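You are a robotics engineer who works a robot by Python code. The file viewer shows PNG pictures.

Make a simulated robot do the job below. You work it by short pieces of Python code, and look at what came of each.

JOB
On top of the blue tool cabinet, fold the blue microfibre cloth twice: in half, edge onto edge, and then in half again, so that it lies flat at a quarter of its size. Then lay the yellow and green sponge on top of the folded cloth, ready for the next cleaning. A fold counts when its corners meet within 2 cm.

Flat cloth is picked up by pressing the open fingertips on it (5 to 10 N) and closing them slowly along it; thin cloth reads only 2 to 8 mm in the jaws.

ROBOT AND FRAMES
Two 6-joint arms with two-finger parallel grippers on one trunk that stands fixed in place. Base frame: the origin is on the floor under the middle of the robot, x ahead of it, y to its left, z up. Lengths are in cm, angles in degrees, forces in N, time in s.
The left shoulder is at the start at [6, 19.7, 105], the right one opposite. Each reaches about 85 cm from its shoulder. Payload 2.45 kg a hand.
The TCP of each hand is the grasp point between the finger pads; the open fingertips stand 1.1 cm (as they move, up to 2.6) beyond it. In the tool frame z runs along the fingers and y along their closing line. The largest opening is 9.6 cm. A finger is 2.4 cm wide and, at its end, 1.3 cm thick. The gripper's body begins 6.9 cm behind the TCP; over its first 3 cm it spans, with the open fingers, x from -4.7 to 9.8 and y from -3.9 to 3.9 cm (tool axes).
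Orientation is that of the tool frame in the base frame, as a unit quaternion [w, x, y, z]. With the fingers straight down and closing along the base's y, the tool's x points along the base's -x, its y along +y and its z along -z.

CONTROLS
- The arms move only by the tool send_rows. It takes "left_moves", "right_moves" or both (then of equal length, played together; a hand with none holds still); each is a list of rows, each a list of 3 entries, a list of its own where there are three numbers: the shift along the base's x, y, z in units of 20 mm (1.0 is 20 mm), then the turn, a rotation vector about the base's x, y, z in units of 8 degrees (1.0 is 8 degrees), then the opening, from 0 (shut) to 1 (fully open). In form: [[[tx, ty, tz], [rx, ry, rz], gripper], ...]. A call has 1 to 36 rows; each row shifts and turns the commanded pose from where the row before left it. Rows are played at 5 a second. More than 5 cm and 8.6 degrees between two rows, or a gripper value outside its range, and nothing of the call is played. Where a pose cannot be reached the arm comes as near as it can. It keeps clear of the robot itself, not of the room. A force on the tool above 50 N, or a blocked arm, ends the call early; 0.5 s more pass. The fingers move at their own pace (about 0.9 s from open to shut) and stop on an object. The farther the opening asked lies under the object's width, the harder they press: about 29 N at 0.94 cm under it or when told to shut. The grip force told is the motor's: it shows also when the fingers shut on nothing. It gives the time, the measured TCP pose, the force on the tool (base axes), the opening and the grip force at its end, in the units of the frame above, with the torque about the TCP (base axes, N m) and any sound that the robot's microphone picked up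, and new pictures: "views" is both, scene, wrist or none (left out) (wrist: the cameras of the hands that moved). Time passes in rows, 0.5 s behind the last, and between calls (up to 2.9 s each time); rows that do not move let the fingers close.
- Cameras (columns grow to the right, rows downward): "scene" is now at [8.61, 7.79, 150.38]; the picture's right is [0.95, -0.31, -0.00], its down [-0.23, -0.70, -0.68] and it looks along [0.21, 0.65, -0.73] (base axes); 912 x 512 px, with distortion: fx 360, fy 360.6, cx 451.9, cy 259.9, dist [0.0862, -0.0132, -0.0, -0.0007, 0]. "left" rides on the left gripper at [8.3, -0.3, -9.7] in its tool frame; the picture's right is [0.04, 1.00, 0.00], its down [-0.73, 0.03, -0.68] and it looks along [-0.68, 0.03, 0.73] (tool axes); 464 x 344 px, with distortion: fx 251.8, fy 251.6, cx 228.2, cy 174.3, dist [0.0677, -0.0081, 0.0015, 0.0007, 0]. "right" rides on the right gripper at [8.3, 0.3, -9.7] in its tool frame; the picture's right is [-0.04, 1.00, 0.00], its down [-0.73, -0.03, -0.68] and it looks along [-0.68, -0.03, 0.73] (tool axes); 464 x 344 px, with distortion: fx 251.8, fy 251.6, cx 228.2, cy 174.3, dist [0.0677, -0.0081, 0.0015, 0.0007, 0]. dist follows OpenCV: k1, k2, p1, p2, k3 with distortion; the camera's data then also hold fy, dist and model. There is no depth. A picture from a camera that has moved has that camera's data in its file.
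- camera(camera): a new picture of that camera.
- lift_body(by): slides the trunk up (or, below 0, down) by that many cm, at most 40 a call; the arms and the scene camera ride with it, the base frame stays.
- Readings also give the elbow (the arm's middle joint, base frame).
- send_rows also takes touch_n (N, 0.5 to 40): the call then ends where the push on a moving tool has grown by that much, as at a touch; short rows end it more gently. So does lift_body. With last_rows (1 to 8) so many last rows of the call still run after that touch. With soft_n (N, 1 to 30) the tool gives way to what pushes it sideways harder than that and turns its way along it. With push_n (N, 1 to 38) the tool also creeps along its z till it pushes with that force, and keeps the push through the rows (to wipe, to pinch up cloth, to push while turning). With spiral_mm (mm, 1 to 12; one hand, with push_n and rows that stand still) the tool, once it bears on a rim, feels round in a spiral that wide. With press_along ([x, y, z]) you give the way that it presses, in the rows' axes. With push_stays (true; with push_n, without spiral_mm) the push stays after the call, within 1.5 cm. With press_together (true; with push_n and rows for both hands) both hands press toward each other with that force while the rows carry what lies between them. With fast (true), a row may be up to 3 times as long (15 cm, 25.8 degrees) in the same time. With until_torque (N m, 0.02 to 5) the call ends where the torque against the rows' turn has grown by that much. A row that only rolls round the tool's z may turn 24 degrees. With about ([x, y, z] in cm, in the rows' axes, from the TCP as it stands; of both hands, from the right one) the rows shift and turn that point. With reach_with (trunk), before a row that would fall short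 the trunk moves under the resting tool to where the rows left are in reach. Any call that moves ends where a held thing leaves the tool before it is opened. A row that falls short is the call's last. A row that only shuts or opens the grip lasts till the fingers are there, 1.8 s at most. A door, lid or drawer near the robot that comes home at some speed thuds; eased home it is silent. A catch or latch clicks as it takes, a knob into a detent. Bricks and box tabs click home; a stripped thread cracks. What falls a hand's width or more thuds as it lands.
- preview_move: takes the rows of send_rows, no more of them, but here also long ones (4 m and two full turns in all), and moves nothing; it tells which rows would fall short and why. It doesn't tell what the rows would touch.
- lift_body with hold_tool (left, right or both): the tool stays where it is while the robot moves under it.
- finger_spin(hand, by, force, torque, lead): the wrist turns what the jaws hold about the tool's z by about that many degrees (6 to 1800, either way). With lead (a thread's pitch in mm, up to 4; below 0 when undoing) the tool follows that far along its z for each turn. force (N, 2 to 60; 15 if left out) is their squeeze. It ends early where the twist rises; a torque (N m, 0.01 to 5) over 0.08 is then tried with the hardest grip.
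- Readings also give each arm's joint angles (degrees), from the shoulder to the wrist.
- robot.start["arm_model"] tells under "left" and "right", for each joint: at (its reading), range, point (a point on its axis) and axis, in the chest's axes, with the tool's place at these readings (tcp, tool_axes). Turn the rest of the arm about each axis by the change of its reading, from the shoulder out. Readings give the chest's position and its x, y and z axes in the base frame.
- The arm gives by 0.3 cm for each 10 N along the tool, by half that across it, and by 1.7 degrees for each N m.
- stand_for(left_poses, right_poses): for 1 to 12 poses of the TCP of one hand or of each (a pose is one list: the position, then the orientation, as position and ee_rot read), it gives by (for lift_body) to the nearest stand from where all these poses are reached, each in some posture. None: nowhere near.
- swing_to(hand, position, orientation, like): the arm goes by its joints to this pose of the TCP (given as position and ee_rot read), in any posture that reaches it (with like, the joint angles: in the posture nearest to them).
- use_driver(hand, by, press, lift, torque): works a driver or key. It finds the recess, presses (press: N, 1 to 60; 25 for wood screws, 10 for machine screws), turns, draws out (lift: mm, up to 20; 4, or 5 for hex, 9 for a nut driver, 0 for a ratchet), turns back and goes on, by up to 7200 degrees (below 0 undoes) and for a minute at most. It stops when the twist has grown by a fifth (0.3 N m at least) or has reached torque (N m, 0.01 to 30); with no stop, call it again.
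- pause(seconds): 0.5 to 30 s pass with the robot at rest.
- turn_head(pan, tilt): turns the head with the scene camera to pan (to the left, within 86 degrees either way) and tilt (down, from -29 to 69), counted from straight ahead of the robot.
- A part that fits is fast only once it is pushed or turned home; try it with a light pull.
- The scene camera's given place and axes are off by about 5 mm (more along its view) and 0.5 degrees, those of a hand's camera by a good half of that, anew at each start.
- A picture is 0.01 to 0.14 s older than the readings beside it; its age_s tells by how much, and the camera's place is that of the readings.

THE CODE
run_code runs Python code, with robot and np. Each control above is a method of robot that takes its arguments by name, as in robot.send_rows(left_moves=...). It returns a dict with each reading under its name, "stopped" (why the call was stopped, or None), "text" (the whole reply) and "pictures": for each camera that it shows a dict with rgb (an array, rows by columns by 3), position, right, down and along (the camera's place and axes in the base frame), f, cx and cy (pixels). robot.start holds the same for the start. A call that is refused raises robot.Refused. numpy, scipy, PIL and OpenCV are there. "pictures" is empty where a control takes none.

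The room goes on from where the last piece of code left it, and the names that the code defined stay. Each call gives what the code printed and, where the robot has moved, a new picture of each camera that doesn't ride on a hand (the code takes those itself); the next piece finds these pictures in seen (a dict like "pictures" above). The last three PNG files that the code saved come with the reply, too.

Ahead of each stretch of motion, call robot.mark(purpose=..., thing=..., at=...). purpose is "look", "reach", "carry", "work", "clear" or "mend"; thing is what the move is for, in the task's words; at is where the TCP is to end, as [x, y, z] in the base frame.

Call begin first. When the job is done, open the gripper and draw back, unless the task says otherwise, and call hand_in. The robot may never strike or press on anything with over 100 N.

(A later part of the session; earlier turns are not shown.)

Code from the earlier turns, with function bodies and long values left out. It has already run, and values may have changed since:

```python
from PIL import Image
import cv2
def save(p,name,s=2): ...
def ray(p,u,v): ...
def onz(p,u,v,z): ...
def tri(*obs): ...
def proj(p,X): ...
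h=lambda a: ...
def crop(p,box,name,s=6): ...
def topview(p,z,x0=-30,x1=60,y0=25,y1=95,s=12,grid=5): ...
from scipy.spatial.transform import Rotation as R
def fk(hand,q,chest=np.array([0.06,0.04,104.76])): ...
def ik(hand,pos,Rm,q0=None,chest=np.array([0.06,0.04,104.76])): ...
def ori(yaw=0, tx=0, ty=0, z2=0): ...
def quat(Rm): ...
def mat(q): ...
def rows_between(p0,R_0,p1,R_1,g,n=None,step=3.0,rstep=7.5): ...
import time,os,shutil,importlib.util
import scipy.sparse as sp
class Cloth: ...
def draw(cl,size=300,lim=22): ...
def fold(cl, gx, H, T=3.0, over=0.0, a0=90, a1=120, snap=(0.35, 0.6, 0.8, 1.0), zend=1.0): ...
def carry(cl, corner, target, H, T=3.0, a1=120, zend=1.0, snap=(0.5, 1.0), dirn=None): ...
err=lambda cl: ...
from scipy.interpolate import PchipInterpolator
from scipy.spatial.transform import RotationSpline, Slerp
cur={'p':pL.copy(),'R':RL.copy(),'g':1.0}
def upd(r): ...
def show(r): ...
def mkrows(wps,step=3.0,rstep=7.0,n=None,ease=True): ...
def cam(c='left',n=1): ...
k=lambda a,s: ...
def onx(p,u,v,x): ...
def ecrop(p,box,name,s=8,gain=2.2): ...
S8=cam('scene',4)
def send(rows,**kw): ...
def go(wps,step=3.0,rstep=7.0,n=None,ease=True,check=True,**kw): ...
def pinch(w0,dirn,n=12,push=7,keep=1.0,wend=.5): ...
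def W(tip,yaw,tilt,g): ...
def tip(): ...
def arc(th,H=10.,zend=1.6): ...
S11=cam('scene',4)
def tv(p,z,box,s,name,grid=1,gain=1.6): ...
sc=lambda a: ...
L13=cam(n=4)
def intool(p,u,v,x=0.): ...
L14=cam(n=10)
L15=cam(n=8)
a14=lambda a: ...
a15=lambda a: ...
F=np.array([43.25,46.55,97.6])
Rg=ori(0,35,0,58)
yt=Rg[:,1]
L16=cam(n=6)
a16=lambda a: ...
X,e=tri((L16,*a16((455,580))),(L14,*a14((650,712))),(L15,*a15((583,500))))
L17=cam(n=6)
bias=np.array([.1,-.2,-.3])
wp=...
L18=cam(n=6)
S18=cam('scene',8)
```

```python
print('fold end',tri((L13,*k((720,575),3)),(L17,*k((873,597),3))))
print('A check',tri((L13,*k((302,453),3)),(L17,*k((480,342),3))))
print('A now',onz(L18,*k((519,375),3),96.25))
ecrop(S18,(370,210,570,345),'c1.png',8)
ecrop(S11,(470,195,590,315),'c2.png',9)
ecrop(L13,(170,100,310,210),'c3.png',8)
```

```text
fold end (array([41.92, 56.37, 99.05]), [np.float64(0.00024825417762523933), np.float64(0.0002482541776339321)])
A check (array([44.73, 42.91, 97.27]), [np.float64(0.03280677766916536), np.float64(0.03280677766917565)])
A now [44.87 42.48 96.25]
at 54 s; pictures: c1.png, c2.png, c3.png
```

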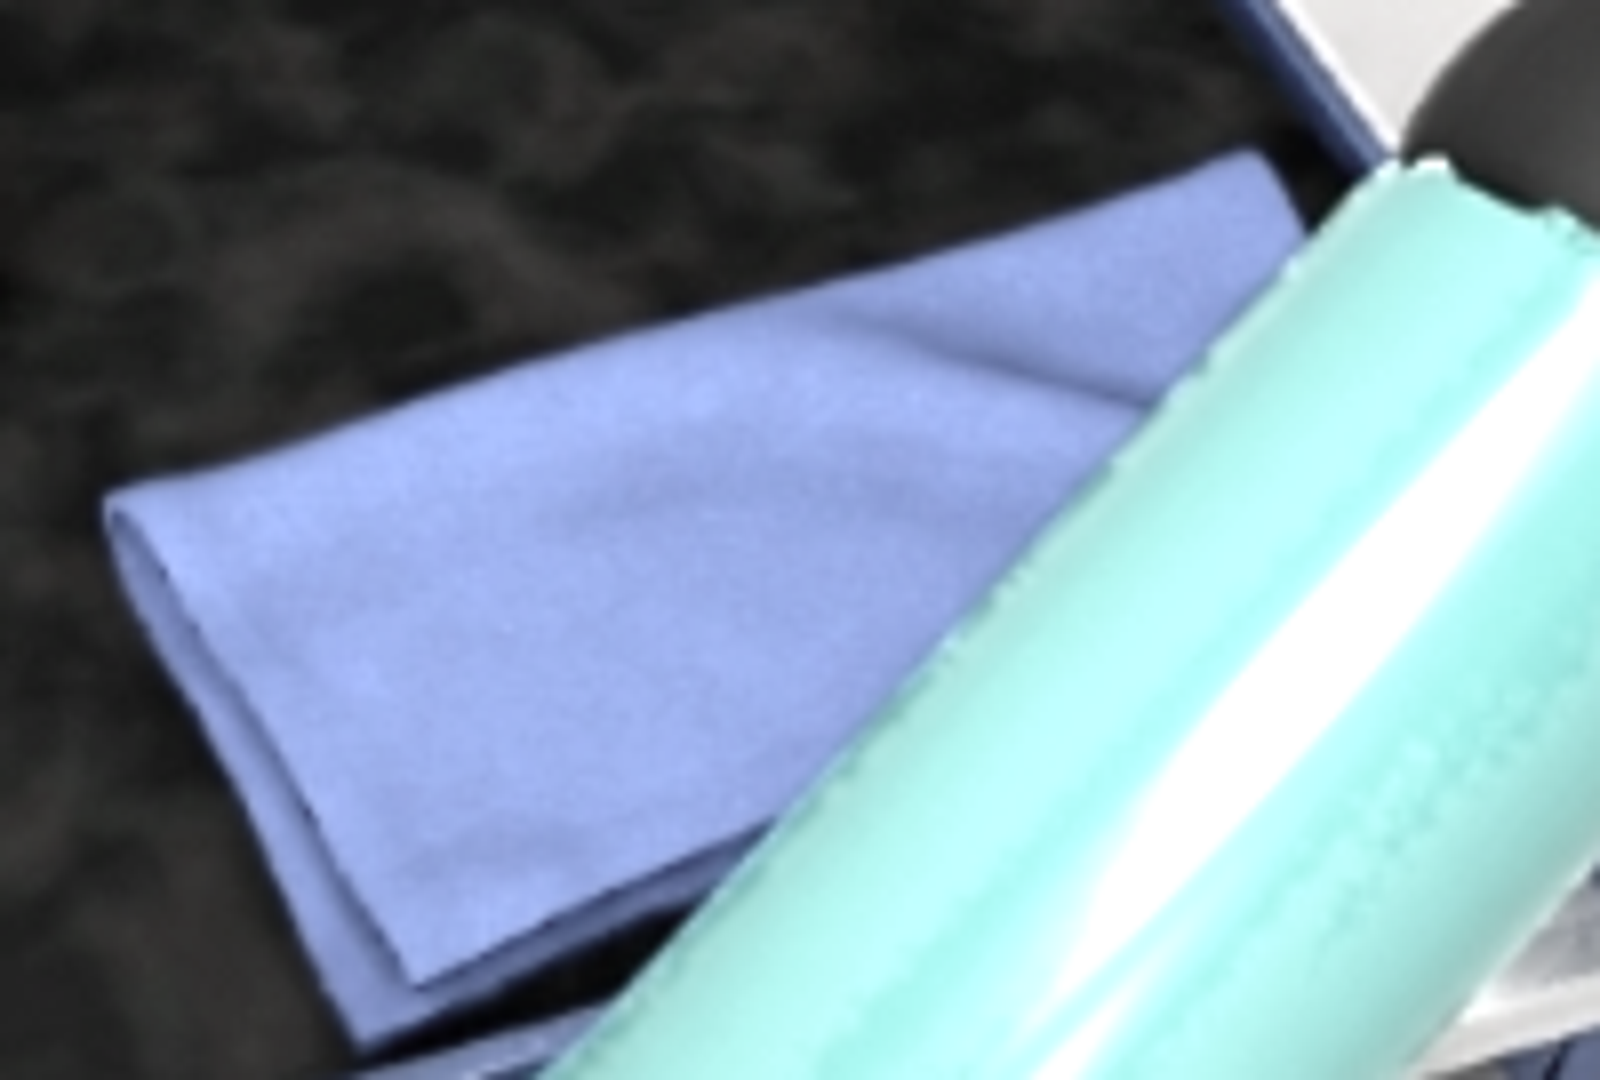

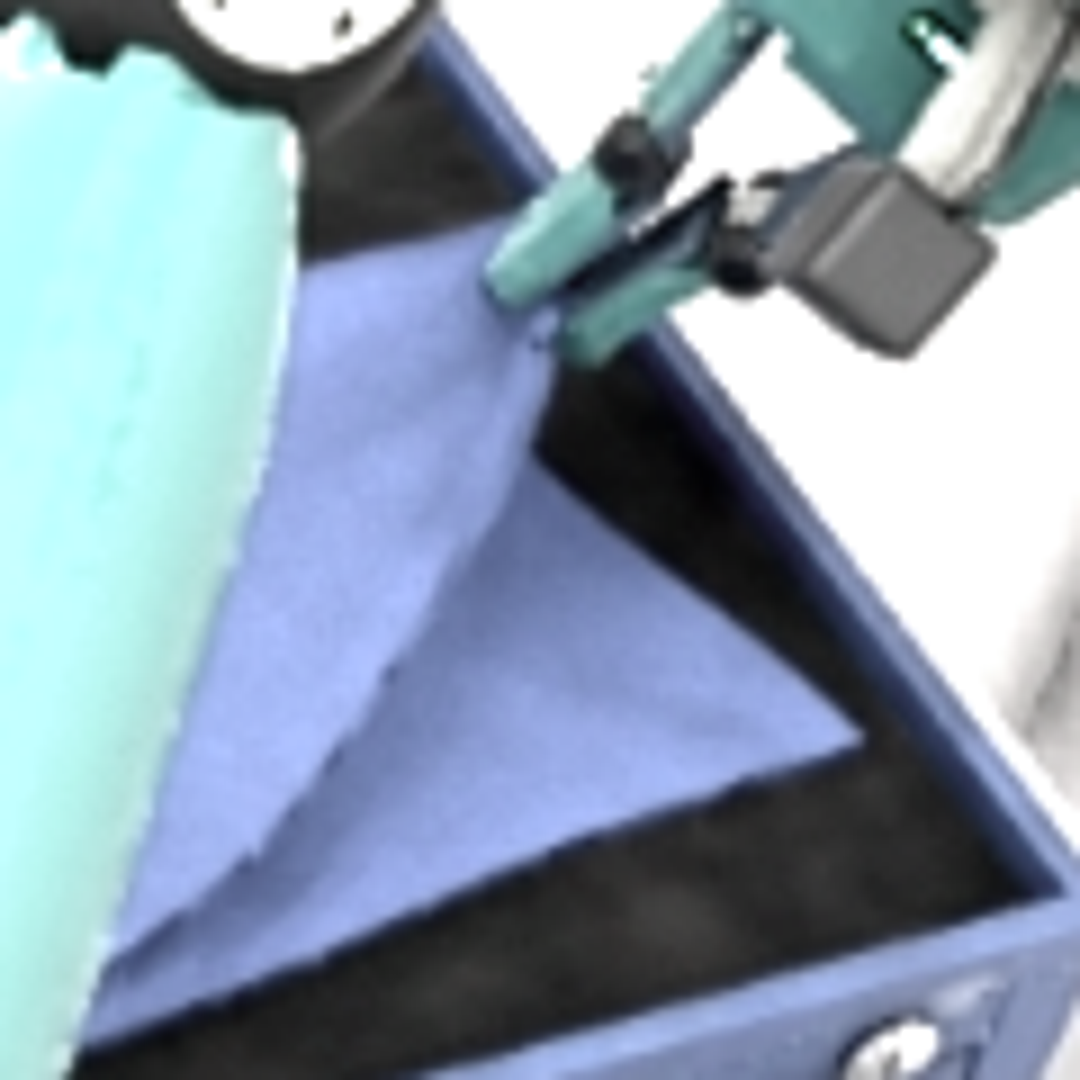

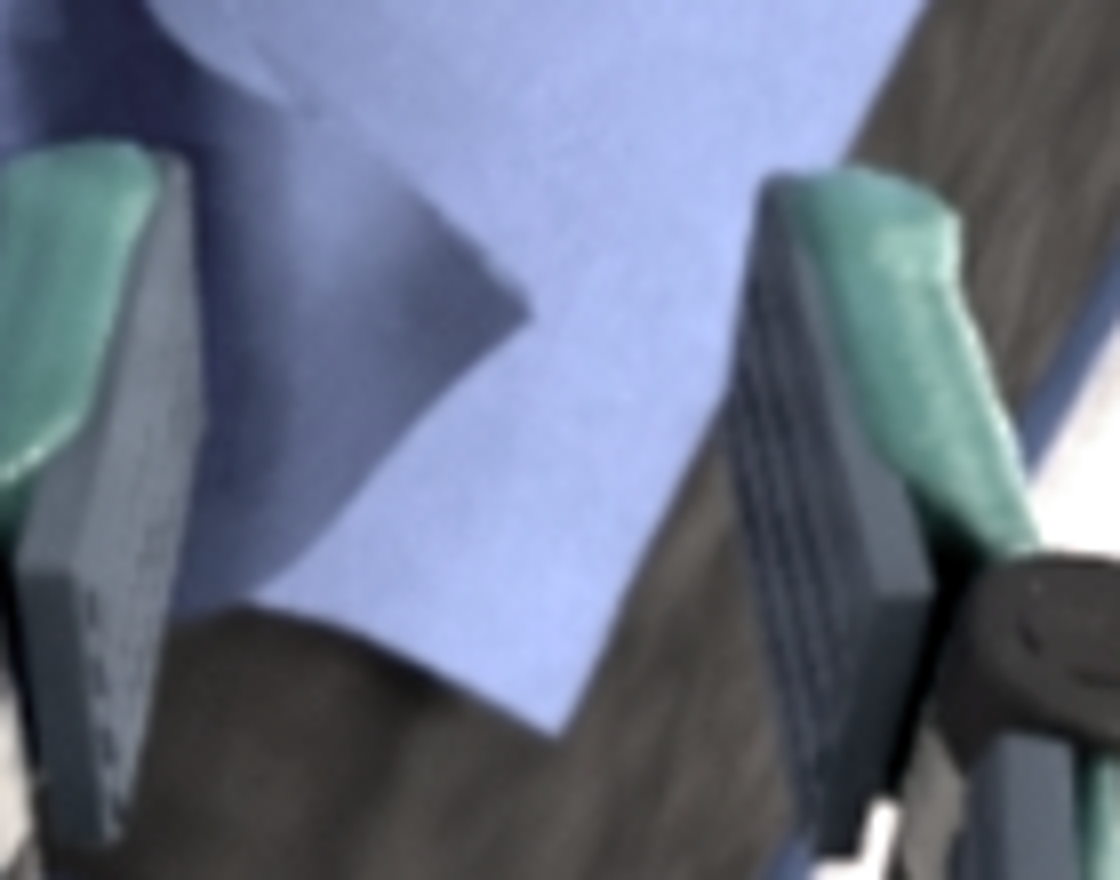

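```python
tv(S11,96.3,(5,50,36,70),28,'t1.png',grid=2)
tv(S8,96.3,(5,50,36,72),28,'t2.png',grid=2)
```

```text
at 54 s; pictures: t1.png, t2.png
```

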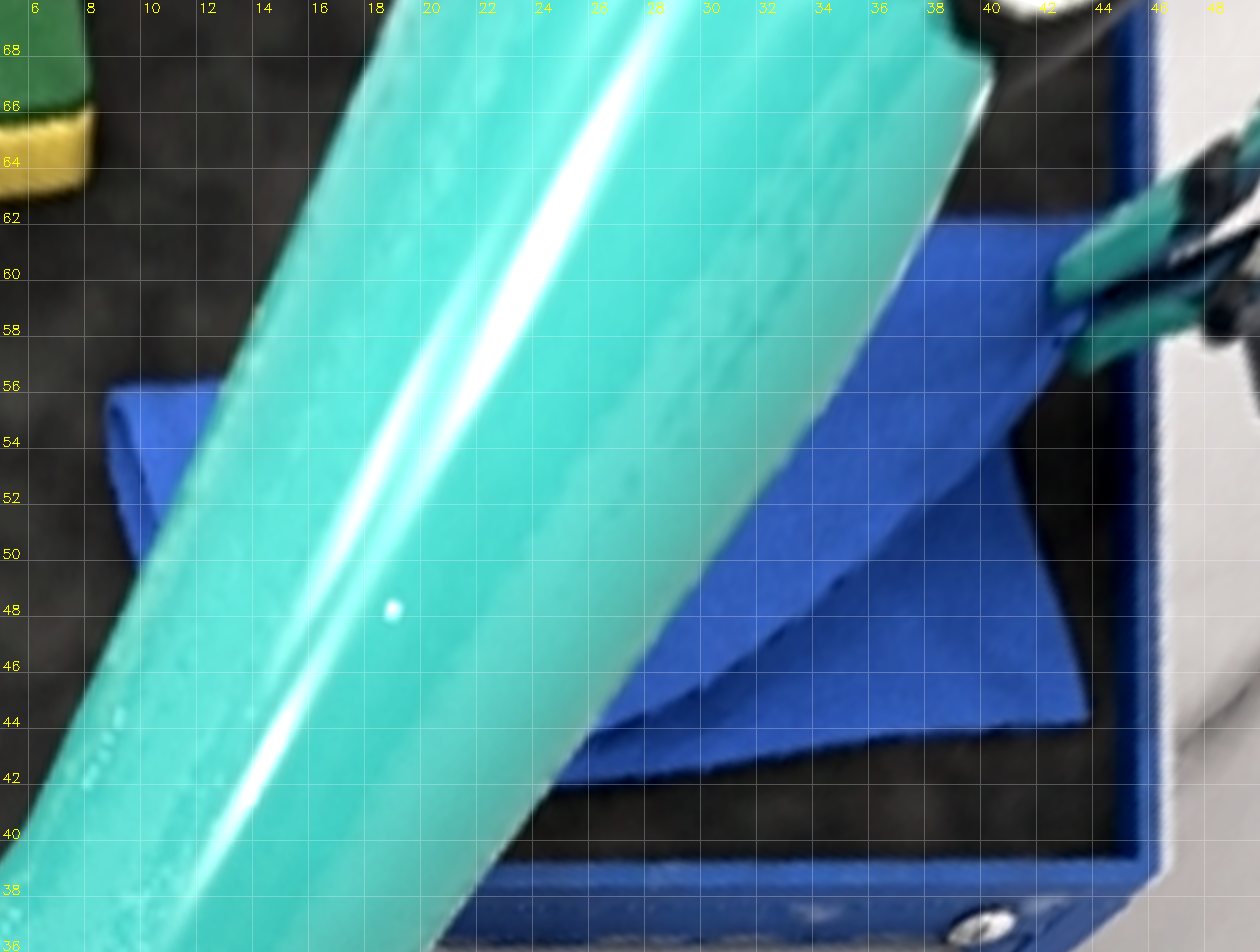

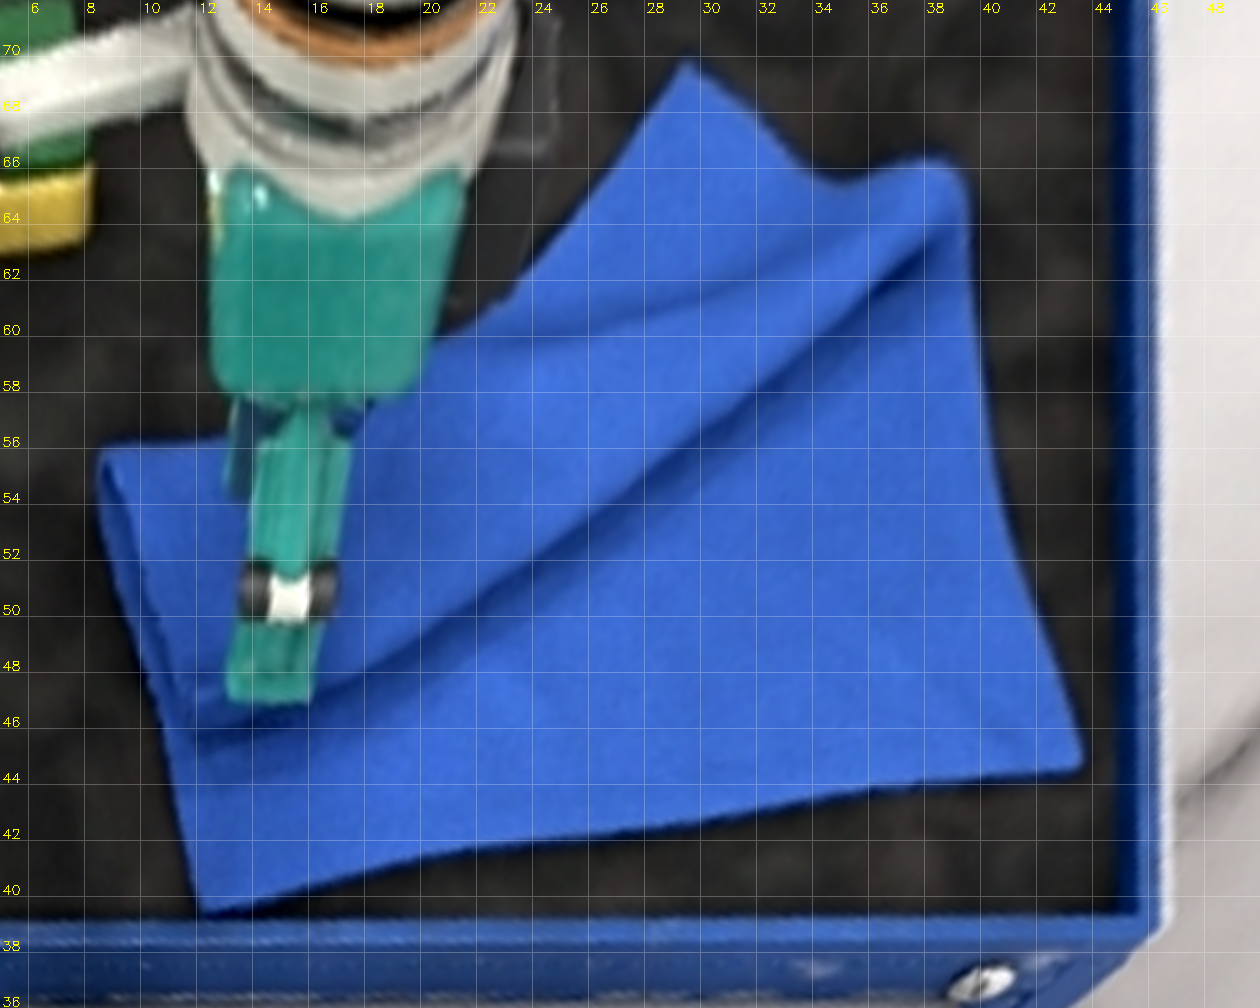

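```python
from scipy.spatial import cKDTree
import copy
def cross(a,b): return np.stack([a[:,1]*b[:,2]-a[:,2]*b[:,1],a[:,2]*b[:,0]-a[:,0]*b[:,2],a[:,0]*b[:,1]-a[:,1]*b[:,0]],1)
dot=lambda a,b:np.einsum('ij,ij->i',a,b)
class C2:
    def __init__(s,n=23,c=1.5,shear=.05,mu=.5,mc=.8,th=.45,Wd=32.5,org=(11.75,43.2),cw=1000):
        s.n=n; s.hh=hh=Wd/(n-1); X,Y=np.meshgrid(np.arange(n)*hh,np.arange(n)*hh,indexing='ij')
        s.uv=np.stack([X.ravel(),Y.ravel()],1); s.x=np.c_[s.uv+org,np.zeros(n*n)]; s.v=0*s.x; N=n*n; I=s.I=np.arange(N).reshape(n,n)
        e=[np.stack([I[:-1].ravel(),I[1:].ravel()],1),np.stack([I[:,:-1].ravel(),I[:,1:].ravel()],1),np.stack([I[:-1,:-1].ravel(),I[1:,1:].ravel()],1),np.stack([I[1:,:-1].ravel(),I[:-1,1:].ravel()],1)]
        K=(cw/hh)**2; m0=len(e[0]); s.k=np.r_[np.full(2*m0,K),np.full(2*len(e[2]),K*shear*.5)]
        E0=np.arange(m0).reshape(n-1,n); E1=m0+np.arange(m0).reshape(n,n-1)
        s.ba=np.r_[E0[:-1].ravel(),E1[:,:-1].ravel()]; s.bb=np.r_[E0[1:].ravel(),E1[:,1:].ravel()]
        e=np.concatenate(e); m=len(e); nb=len(s.ba)
        s.D=sp.csr_matrix((np.r_[np.ones(m),-np.ones(m)],(np.r_[np.arange(m),np.arange(m)],np.r_[e[:,1],e[:,0]])),shape=(m,N)); s.DT=s.D.T.tocsr()
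        s.SB=(s.DT@sp.csr_matrix((np.ones(2*nb),(np.r_[s.ba,s.bb],np.arange(2*nb))),shape=(m,2*nb))).tocsr()
        s.l0=np.linalg.norm(s.D@s.x,axis=1); d1=sp.diags([-1.,1],[0,1],shape=(n-1,n)); Cm=sp.kron(d1,d1)
        s.B=981*c**3; s.Q=(2*Cm.T@Cm*s.B/hh**4).tocsr(); s.mu,s.mc,s.th=mu,mc,th; s.dt=hh/cw*.5
        s.tri=np.r_[np.stack([I[:-1,:-1].ravel(),I[1:,:-1].ravel(),I[1:,1:].ravel()],1),np.stack([I[:-1,:-1].ravel(),I[1:,1:].ravel(),I[:-1,1:].ravel()],1)]
        s.tuv=s.uv[s.tri].mean(1); s.side={}; s.G=None
    def detect(s):
        x=s.x; T=x[s.tri]; cen=T.mean(1)
        pr=cKDTree(x).sparse_distance_matrix(cKDTree(cen),s.hh*.75+s.th*.7+.15,output_type='ndarray'); i,t=pr['i'],pr['j']
        ok=np.abs(s.uv[i]-s.tuv[t]).max(1)>s.hh*1.3; i,t=i[ok],t[ok]; s.G=None
        if not len(i): s.side={}; return
        a=T[t,1]-T[t,0]; b=T[t,2]-T[t,0]; p=x[i]-T[t,0]; nn=cross(a,b); A2=dot(nn,nn)+1e-9
        w1=dot(cross(p,b),nn)/A2; w2=dot(cross(a,p),nn)/A2; Wt=np.stack([1-w1-w2,w1,w2],1); nn/=np.sqrt(A2)[:,None]; g=dot(p,nn)
        sg=np.sign(g+1e-9); ok=(Wt.min(1)>-.04)&(abs(g)<s.th+.45)
        i,t,Wt,nn,sg=i[ok],t[ok],Wt[ok],nn[ok],sg[ok]; m=len(i)
        if not m: return
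        s.nn=nn*sg[:,None]
        s.G=sp.csr_matrix((np.c_[np.ones(m),-Wt].ravel(),(np.repeat(np.arange(m),4),np.c_[i,s.tri[t]].ravel())),shape=(m,len(x))); s.GT=s.G.T.tocsr()
        Ab=abs(s.G); s.wi=1/(Ab@(Ab.T@np.ones(m))); s.lam=np.zeros((m,3))
    def run(s,T,idx=None,fn=None):
        n=int(T/s.dt); dt=s.dt; ne=2*s.n*(s.n-1)
        for it in range(n):
            if it%12==0: s.detect()
            d=s.D@s.x; l=np.sqrt(dot(d,d)); t=d/l[:,None]
            ta,tb=t[s.ba],t[s.bb]; cs=np.clip(dot(ta,tb),-.97,.99999); th=np.arccos(cs); f=(s.B/s.hh**3*th/np.sqrt(1-cs*cs))[:,None]
            a=-(s.DT@(t*(s.k*(l-s.l0))[:,None]))-s.Q@s.x+s.SB@np.r_[f*(tb-cs[:,None]*ta),f*(ta-cs[:,None]*tb)]; a[:,2]-=981
            v=(s.v+a*dt)*(1-8*dt)
            if idx is not None and it%10==0: vg=(fn(min(1,(it+10)/n))-s.x[idx])/(10*dt)
            if s.G is not None:
                v=v+s.GT@s.lam; gap=dot(s.G@s.x,s.nn)-s.th; vt_=np.where(gap>0,-gap/dt,np.minimum(-gap*40,6))
            lg=np.zeros_like(v)
            for rep in range(2):
                v=v-lg; pen=np.maximum(0,-(s.x[:,2]/dt+v[:,2])); vt=np.sqrt(v[:,0]**2+v[:,1]**2)+1e-9
                lg=-v*np.minimum(1,s.mu*pen/vt)[:,None]; lg[:,2]=pen; v=v+lg
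                if idx is not None: v[idx]=vg
                if s.G is None or rep: break
                L=s.lam-s.wi[:,None]*(s.G@v-vt_[:,None]*s.nn); ln=dot(L,s.nn); Lt=L-ln[:,None]*s.nn; ln=np.maximum(ln,0)
                L=ln[:,None]*s.nn+Lt*np.minimum(1,s.mc*ln/(np.sqrt(dot(Lt,Lt))+1e-12))[:,None]
                v=v+s.GT@(L-s.lam); s.lam=L
            s.v=v; s.x=s.x+v*dt
    def path(s,idx,loc,pts,Rs,speed=9.):
        P=np.array(pts,float); d=np.r_[0,np.cumsum(np.maximum(np.linalg.norm(np.diff(P,axis=0),axis=1),.3))]; f=PchipInterpolator(d,P); sl=Slerp(d,R.from_matrix(np.array(Rs)))
        def fn(u):
            q=min(d[-1],max(0,(u-.3*np.sin(2*np.pi*u)/(2*np.pi))*d[-1])); return f(q)+loc@sl(q).as_matrix().T
        s.run(d[-1]/speed+.2,idx,fn)
    def corners(s): I=s.I; return {k:s.x[v].round(1) for k,v in dict(D=I[0,0],C=I[0,-1],A=I[-1,0],B=I[-1,-1]).items()}
def draw2(cl,sc=8,box=(4,50,34,80)):
    x=cl.x; im=np.full(((box[3]-box[2])*sc,(box[1]-box[0])*sc,3),40,'u1'); T=x[cl.tri]; nr=cross(T[:,1]-T[:,0],T[:,2]-T[:,0]); nr/=np.linalg.norm(nr,axis=1)[:,None]
    for k_ in np.argsort(T[:,:,2].mean(1)):
        p=np.stack([(T[k_,:,0]-box[0])*sc,(box[3]-T[k_,:,1])*sc],1).round().astype('i4'); nn=nr[k_]*np.sign(nr[k_,2]); b=np.clip(.45+.5*nn@[.4,.4,.82],0,1)*(0.8+min(.2,T[k_,:,2].mean()*.1))
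        cv2.fillConvexPoly(im,p,tuple(int(b*t) for t in ((80,120,255) if nr[k_,2]>0 else (255,170,80))))
    cv2.putText(im,'%.1f'%x[:,2].max(),(3,14),0,.5,(255,255,255)); return im
Z0=96.3
def history(cl):
    ims=[]; log=[]; hh=cl.hh; Rx=lambda a:R.from_euler('x',a,degrees=True).as_matrix()
    j=int(round((32.5-5.6)/hh)); idx=cl.I[0:3,j:].ravel(); idx=idx[cl.uv[idx,0]<3.1]; base=np.r_[cl.x[cl.I[1,j]]]; loc=cl.x[idx]-base
    keep=loc[:,1]<hh*1.1; idx,loc=idx[keep],loc[keep]
    cl.path(idx,loc,[base,base+[0,0,.3],[13.4,68.6,2.8],[13.5,64.5,6.5],[13.8,59.5,7.7]],[Rx(0)]+[Rx(90)]*4); cl.run(.2,idx,lambda u,p=cl.x[idx].copy():p)
    log.append(('mid B',cl.corners()['B'])); ims.append(draw2(cl))
    cl.path(idx,loc,[[13.8,59.5,7.7],[13.5,54,5.6],[12.8,49.5,1.2]],[Rx(90)]*3); log.append(('end',cl.corners())); ims.append(draw2(cl))
    return ims,log
t0=time.time(); rowsI=[]
for kw in (dict(c=1.2,shear=.05),dict(c=1.7,shear=.05),dict(c=1.7,shear=.005),dict(c=1.7,shear=.4)):
    cl=C2(**kw); ims,log=history(cl); rowsI.append(np.vstack(ims)); print(kw,log,'loop h',cl.x[cl.I[0,8:15],2].max().round(2),round(time.time()-t0))
Image.fromarray(np.hstack(rowsI)).save('sim.png')
```

```text
{'c': 1.2, 'shear': 0.05} [('mid B', array([38.4, 75. ,  0. ])), ('end', {'D': array([11.8, 43.2,  0. ]), 'C': array([10.6, 52.6,  0. ]), 'A': array([44.3, 43.3,  0. ]), 'B': array([34.7, 71.8,  0. ])})] loop h 0.77 7
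{'c': 1.7, 'shear': 0.05} [('mid B', array([38.4, 75.1,  0. ])), ('end', {'D': array([11.8, 43.2,  0. ]), 'C': array([ 9.8, 51.8,  1. ]), 'A': array([44.3, 43.4,  0. ]), 'B': array([33.9, 72.7,  0. ])})] loop h 0.82 14
{'c': 1.7, 'shear': 0.005} [('mid B', array([38.1, 73.8,  0. ])), ('end', {'D': array([11.8, 43.2,  0. ]), 'C': array([11.2, 53.1,  0.4]), 'A': array([44.2, 43.3,  0. ]), 'B': array([35.3, 72. ,  0. ])})] loop h 0.71 21
{'c': 1.7, 'shear': 0.4} [('mid B', array([38.5, 74.9,  0. ])), ('end', {'D': array([11.8, 43.2,  0. ]), 'C': array([10. , 52.1,  1.3]), 'A': array([44.3, 43.2,  0. ]), 'B': array([33.7, 72.2,  0. ])})] loop h 0.93 29
at 54 s; pictures: sim.png
```

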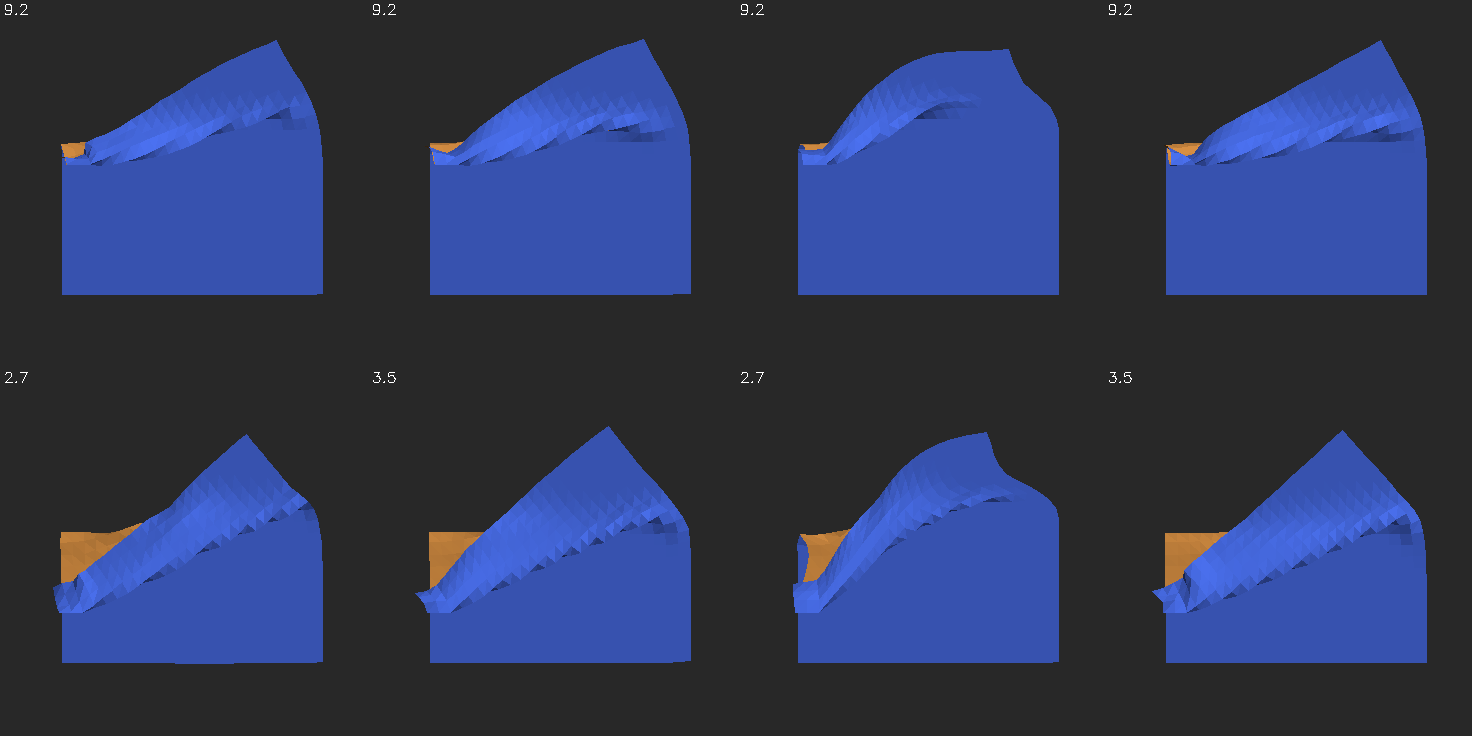

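```python
def grip(cl,tipuv,inward,depth,leg=1.5,half=1.7):
    # particles of the leg that runs from the jaws' exit (depth from the corner) towards the corner
    inward=np.array(inward,float)/np.linalg.norm(inward); q=cl.uv-tipuv; a=q@inward; b=q@[-inward[1],inward[0]]
    idx=np.where((a<=depth+.35)&(a>=depth-leg-.35)&(abs(b)<=half))[0]
    return idx,np.c_[b[idx],depth-a[idx],0*idx]   # local: x across, y from exit towards the tip
def frame(outdeg,lift,sgn=1):
    # local y points outward (azimuth outdeg) raised by lift degrees
    return (R.from_euler('z',outdeg-90,degrees=True)*R.from_euler('x',lift,degrees=True)).as_matrix()
def fitloc(cl,idx,loc,base,Fr):
    e=[np.abs(cl.x[idx]-(base+(loc*[s_,1,1])@Fr.T)).sum() for s_ in (1,-1)]; return loc*[(1,-1)[int(np.argmin(e))],1,1]
def exitpt(cl,idx,loc):
    Am=np.c_[np.ones(len(idx)),loc[:,:2]]; return np.linalg.lstsq(Am,cl.x[idx],rcond=None)[0][0]
def align(cl,D,A):
    a=cl.x[cl.I[-1,0],:2]-cl.x[cl.I[0,0],:2]; b=np.array(A)-D; an=np.arctan2(b[1],b[0])-np.arctan2(a[1],a[0])
    Rm=R.from_euler('z',an).as_matrix(); cl.x=(cl.x-cl.x[cl.I[0,0]])@Rm.T+np.r_[D,0]; cl.v*=0
def rel(cl):
    c=cl.corners(); return 'A',c['A'][:2],'D',c['D'][:2],'C-D',(c['C']-c['D']),'B-A',(c['B']-c['A'])
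def replay(kw,verbose=True):
    cl=C2(**kw); ims=[]; hh=cl.hh; Rx=lambda a:R.from_euler('x',a,degrees=True).as_matrix()
    j=int(round((32.5-5.6)/hh)); idx=cl.I[0:3,j:j+2].ravel(); base=cl.x[cl.I[1,j]].copy(); loc=cl.x[idx]-base
    cl.path(idx,loc,[base,base+[0,0,.3],[13.4,68.6,2.8],[13.5,64.5,6.5],[13.8,59.5,7.7],[13.5,54,5.6],[12.9,50.0,1.0]],[Rx(0)]+[Rx(90)]*6); cl.run(.5)
    out=[rel(cl)]; align(cl,np.array([13,38.95]),[44.75,44.18]); ims.append(draw2(cl)); out.append(('B',cl.corners()['B']))
    idx,loc=grip(cl,np.array([32.5,32.5]),[-1,-1],4.4); b=exitpt(cl,idx,loc); loc=fitloc(cl,idx,loc,b,frame(95,0))
    q0=np.array([30.83,65.0]); q1=np.array([41.0,46.43]); pts=[b,b+[0,0,.2]]; Rs=[frame(95,0),frame(95,90)]
    for th in (25,50,75,100,125,150,180):
        f=(1-np.cos(np.radians(th)))/2; pts.append(np.r_[q0+(q1-q0)*f+(b[:2]-q0)*(1-f),10*np.sin(np.radians(th))+1.9*f]); Rs.append(frame(95+52*th/180,90+55*max(0,th-50)/130))
    cl.path(idx,loc,pts,Rs); out.append(rel(cl)); ims.append(draw2(cl)); cl.run(.8); out.append(rel(cl)); ims.append(draw2(cl))
    c1=copy.deepcopy(cl)
    idx,loc=grip(cl,np.array([32.5,32.5]),[-1,-1],1.3,half=1.3); b=exitpt(cl,idx,loc); loc=fitloc(cl,idx,loc,b,frame(-32,0))
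    cl.path(idx,loc,[b,b+[-.3,.3,.6],[42.7,47.2,4.6],[42.95,46.1,7.6],[43.35,44.9,4.9],[43.58,44.43,1.6]],[frame(-32,a) for a in (0,55,55,50,42,36)])
    out.append(rel(cl)); ims.append(draw2(cl)); c2=copy.deepcopy(cl); cl.run(.8); out.append(rel(cl)); ims.append(draw2(cl))
    if verbose:
        print(kw,'loop',cl.x[cl.I[0,8:15],2].max().round(2))
        for o_ in out: print('    ',*o_)
    return ims,c1,c2
t0=time.time(); rowsI=[]; ST={}
for i,kw in enumerate((dict(c=1.5,shear=.05,mu=.3,mc=.8),dict(c=2.0,shear=.05,mu=.4,mc=.8),dict(c=1.5,shear=.05,mu=.5,mc=1.2))):
    ims,c1,c2=replay(kw); ST[i]=(c1,c2); rowsI.append(np.hstack(ims)); print(round(time.time()-t0))
Image.fromarray(np.vstack(rowsI)).save('sim.png')
```

```text
{'c': 1.5, 'shear': 0.05, 'mu': 0.3, 'mc': 0.8} loop 1.44
     A [44.3 43.6] D [11.8 43.1] C-D [-1.5  8.6  0. ] B-A [-10.   29.4   0. ]
     B [30.9 71.8  0. ]
     A [45.1 44.1] D [13. 39.] C-D [0.6 1.9 0.4] B-A [-0.9  0.1  1.3]
     A [45.1 44.2] D [13. 39.] C-D [0.6 1.9 0.4] B-A [0.4 1.3 0.4]
     A [45.1 44.1] D [13. 39.] C-D [0.6 2.  0.4] B-A [-0.6 -0.2  2.4]
     A [45.1 44.2] D [13. 39.] C-D [0.5 2.  0.4] B-A [0.3 0.7 0.4]
27
{'c': 2.0, 'shear': 0.05, 'mu': 0.4, 'mc': 0.8} loop 1.71
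     A [44.3 43.7] D [11.8 43.2] C-D [-2.2  9.3 -0. ] B-A [-10.4  29.5   0. ]
     B [30.5 71.9  0. ]
     A [45.1 44. ] D [13. 39.] C-D [1.5 2.  0.4] B-A [-0.7  0.   2.3]
     A [45.1 44. ] D [13. 39.] C-D [1.4 2.  0.4] B-A [1.  3.2 0.1]
     A [45.1 44. ] D [13. 39.] C-D [1.2 2.  0.4] B-A [-0.6 -0.1  2.4]
     A [45.1 44. ] D [13. 39.] C-D [1.1 2.  0.4] B-A [0.8 2.3 0.3]
49
{'c': 1.5, 'shear': 0.05, 'mu': 0.5, 'mc': 1.2} loop 1.47
     A [44.3 43.4] D [11.8 43.2] C-D [-1.2  8.6  0. ] B-A [-9.6 29.5  0. ]
     B [31.  71.9  0. ]
     A [45.1 44.2] D [13. 39.] C-D [0.9 1.8 0.4] B-A [-0.9  0.   1.4]
     A [45.1 44.2] D [13. 39.] C-D [1.  1.9 0.4] B-A [-1.5 -0.5  0.4]
     A [45.1 44.2] D [13. 39.] C-D [1.  1.9 0.4] B-A [-0.6 -0.3  2.4]
     A [45.1 44.3] D [13. 39.] C-D [0.9 1.9 0.4] B-A [0.5 0.9 0.4]
74
at 54 s; pictures: sim.png
```

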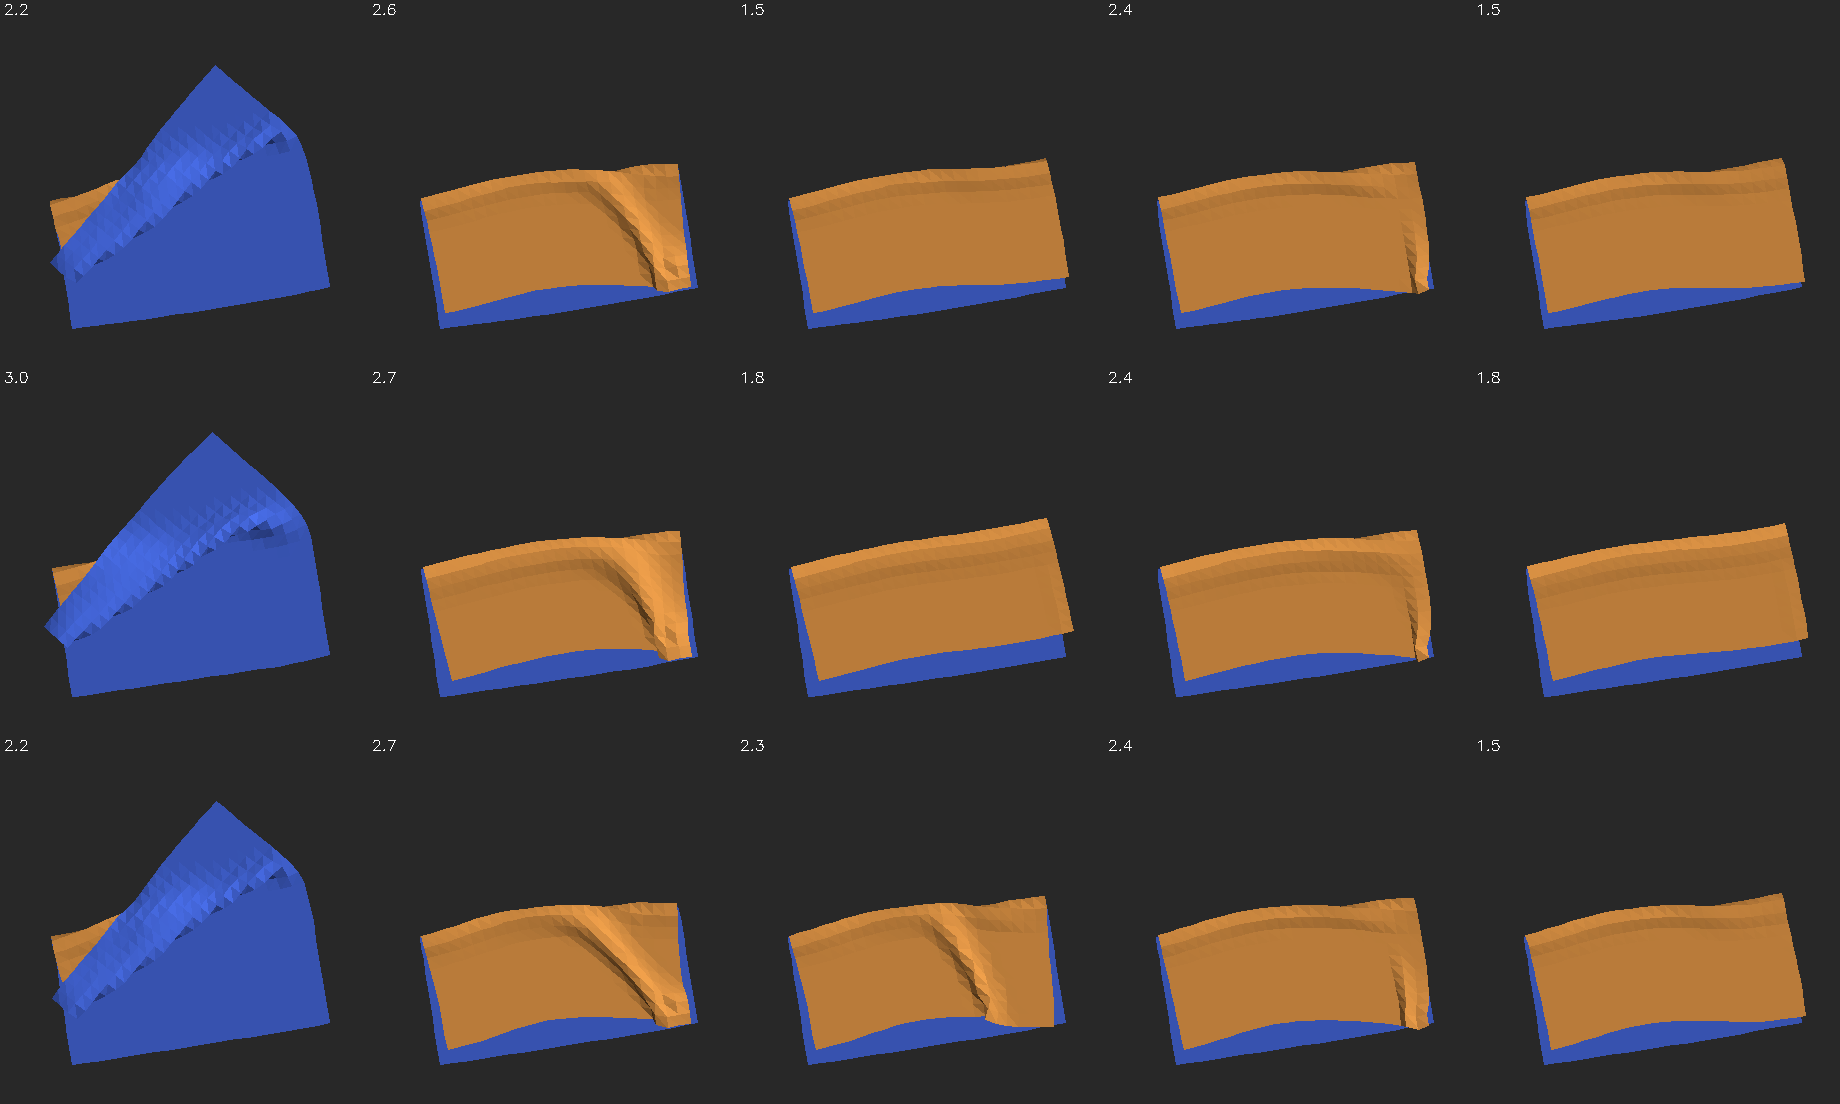

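```python
class C3(C2):
    def __init__(s,kf=.3,**kw):
        super().__init__(**kw); n=s.n; I=s.I
        Gd=sp.lil_matrix((n,n))
        for i in range(n): Gd[i,min(n-1,i+1)]+=1; Gd[i,max(0,i-1)]-=1
        Gx=sp.kron(Gd,sp.eye(n)).tocsr(); Gy=sp.kron(sp.eye(n),Gd).tocsr()
        s.AX=sp.vstack([Gy[I[1:-1].ravel()],Gx[I[:,1:-1].ravel()]]).tocsr(); s.mf=np.zeros(len(s.ba)); s.th0=np.zeros(len(s.ba)); s.Mf=kf*s.hh
    def run(s,T,idx=None,fn=None):
        n=int(T/s.dt); dt=s.dt
        for it in range(n):
            if it%12==0: s.detect()
            d=s.D@s.x; l=np.sqrt(dot(d,d)); t=d/l[:,None]
            if it%3==0:
                ta,tb=t[s.ba],t[s.bb]; cs=np.clip(dot(ta,tb),-.97,.99999); th=np.arccos(cs); f=(th/np.sqrt(1-cs*cs))[:,None]
                ax=s.AX@s.x; ax/=np.sqrt(dot(ax,ax))[:,None]+1e-9; na,nb=cross(ax,ta),cross(ax,tb); ts=np.arctan2(dot(na,tb),cs)
                s.mf=np.clip(s.mf+1.5*(ts-s.th0),-s.Mf,s.Mf); s.th0=ts; m=s.mf[:,None]
                ab=s.SB@np.r_[f*(tb-cs[:,None]*ta)+m*na,f*(ta-cs[:,None]*tb)-m*nb]*(s.B/s.hh**3)-s.Q@s.x; ab[:,2]-=981
            a=ab-(s.DT@(t*(s.k*(l-s.l0))[:,None]))
            v=(s.v+a*dt); v=v*(1-8*dt)-(s.DT@(s.D@v))*min(.02,40*dt)
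            if idx is not None and it%10==0: vg=(fn(min(1,(it+10)/n))-s.x[idx])/(10*dt)
            if s.G is not None:
                v=v+s.GT@s.lam; gap=dot(s.G@s.x,s.nn)-s.th; vt_=np.where(gap>0,-gap/dt,np.minimum(-gap*40,6))
            lg=np.zeros_like(v)
            for rep in range(2):
                v=v-lg; pen=np.maximum(0,-(s.x[:,2]/dt+v[:,2])); vt=np.sqrt(v[:,0]**2+v[:,1]**2)+1e-9
                lg=-v*np.minimum(1,s.mu*pen/vt)[:,None]; lg[:,2]=pen; v=v+lg
                if idx is not None: v[idx]=vg
                if s.G is None or rep: break
                L=s.lam-s.wi[:,None]*(s.G@v-vt_[:,None]*s.nn); ln=dot(L,s.nn); Lt=L-ln[:,None]*s.nn; ln=np.maximum(ln,0)
                L=ln[:,None]*s.nn+Lt*np.minimum(1,s.mc*ln/(np.sqrt(dot(Lt,Lt))+1e-12))[:,None]
                v=v+s.GT@(L-s.lam); s.lam=L
            s.v=v; s.x=s.x+v*dt
_C2=C2; C2=C3
t0=time.time(); rowsI=[]
for i,kw in enumerate((dict(c=1.5,shear=.05,mu=.3,mc=.8,kf=.3),dict(c=1.5,shear=.3,mu=.2,mc=.6,kf=.3),dict(c=1.7,shear=.3,mu=.3,mc=.8,kf=.6))):
    ims,c1,c2=replay(kw); ST[i]=(c1,c2); rowsI.append(np.hstack(ims)); print(round(time.time()-t0))
Image.fromarray(np.vstack(rowsI)).save('sim.png')
```

```text
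{'c': 1.5, 'shear': 0.05, 'mu': 0.3, 'mc': 0.8, 'kf': 0.3} loop 1.33
     A [44.6 44.1] D [12.2 41. ] C-D [-1.6 10.6  0. ] B-A [-11.   29.5   0. ]
     B [32.2 72.9  0. ]
     A [45.1 43.9] D [13. 39.] C-D [ 1.5 13.5  0.9] B-A [-3.9  2.7  5.2]
     A [45.1 44. ] D [13. 39.] C-D [ 1.8 12.4  0.9] B-A [-0.3  1.1  0.4]
     A [45.1 43.8] D [13.  39.1] C-D [0.2 4.  0.4] B-A [-0.6  0.1  2.4]
     A [45.1 44. ] D [13.  39.1] C-D [0.1 4.  0.4] B-A [-0.1  0.7  0.4]
21
{'c': 1.5, 'shear': 0.3, 'mu': 0.2, 'mc': 0.6, 'kf': 0.3} loop 1.32
     A [45.5 45.7] D [14.7 35.1] C-D [-4.4 15.8  0.9] B-A [-13.6  29.2   0. ]
     B [36.5 75.4  0. ]
     A [44.7 37.8] D [12.3 40.6] C-D [1.7 8.  0.4] B-A [-1.7  7.4  5.4]
     A [44.7 37.8] D [12.3 40.6] C-D [1.5 8.1 0.4] B-A [-1.6  6.3  0.4]
     A [44.4 36.9] D [12.1 40.8] C-D [1.5 8.1 0.4] B-A [0.1 7.  2.4]
     A [44.4 36.9] D [12.1 40.8] C-D [1.3 8.1 0.4] B-A [-0.1  6.6  0.4]
44
{'c': 1.7, 'shear': 0.3, 'mu': 0.3, 'mc': 0.8, 'kf': 0.6} loop 1.4
     A [44.7 44.3] D [12.4 39.9] C-D [-1.8 11.   0.7] B-A [-11.4  29.4   0. ]
     B [32.9 73.3  0. ]
     A [45.1 42.4] D [12.7 39.3] C-D [1.3 4.2 0.4] B-A [-1.1  1.8  1.1]
     A [45.1 42.4] D [12.7 39.3] C-D [1.  4.1 0.4] B-A [-1.8  2.8  0.4]
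     A [45.  41.3] D [12.6 39.4] C-D [1.  4.1 0.4] B-A [-0.5  2.6  2.4]
     A [45.  41.4] D [12.6 39.4] C-D [0.8 4.1 0.4] B-A [-0.6  3.7  0.4]
66
at 54 s; pictures: sim.png
```

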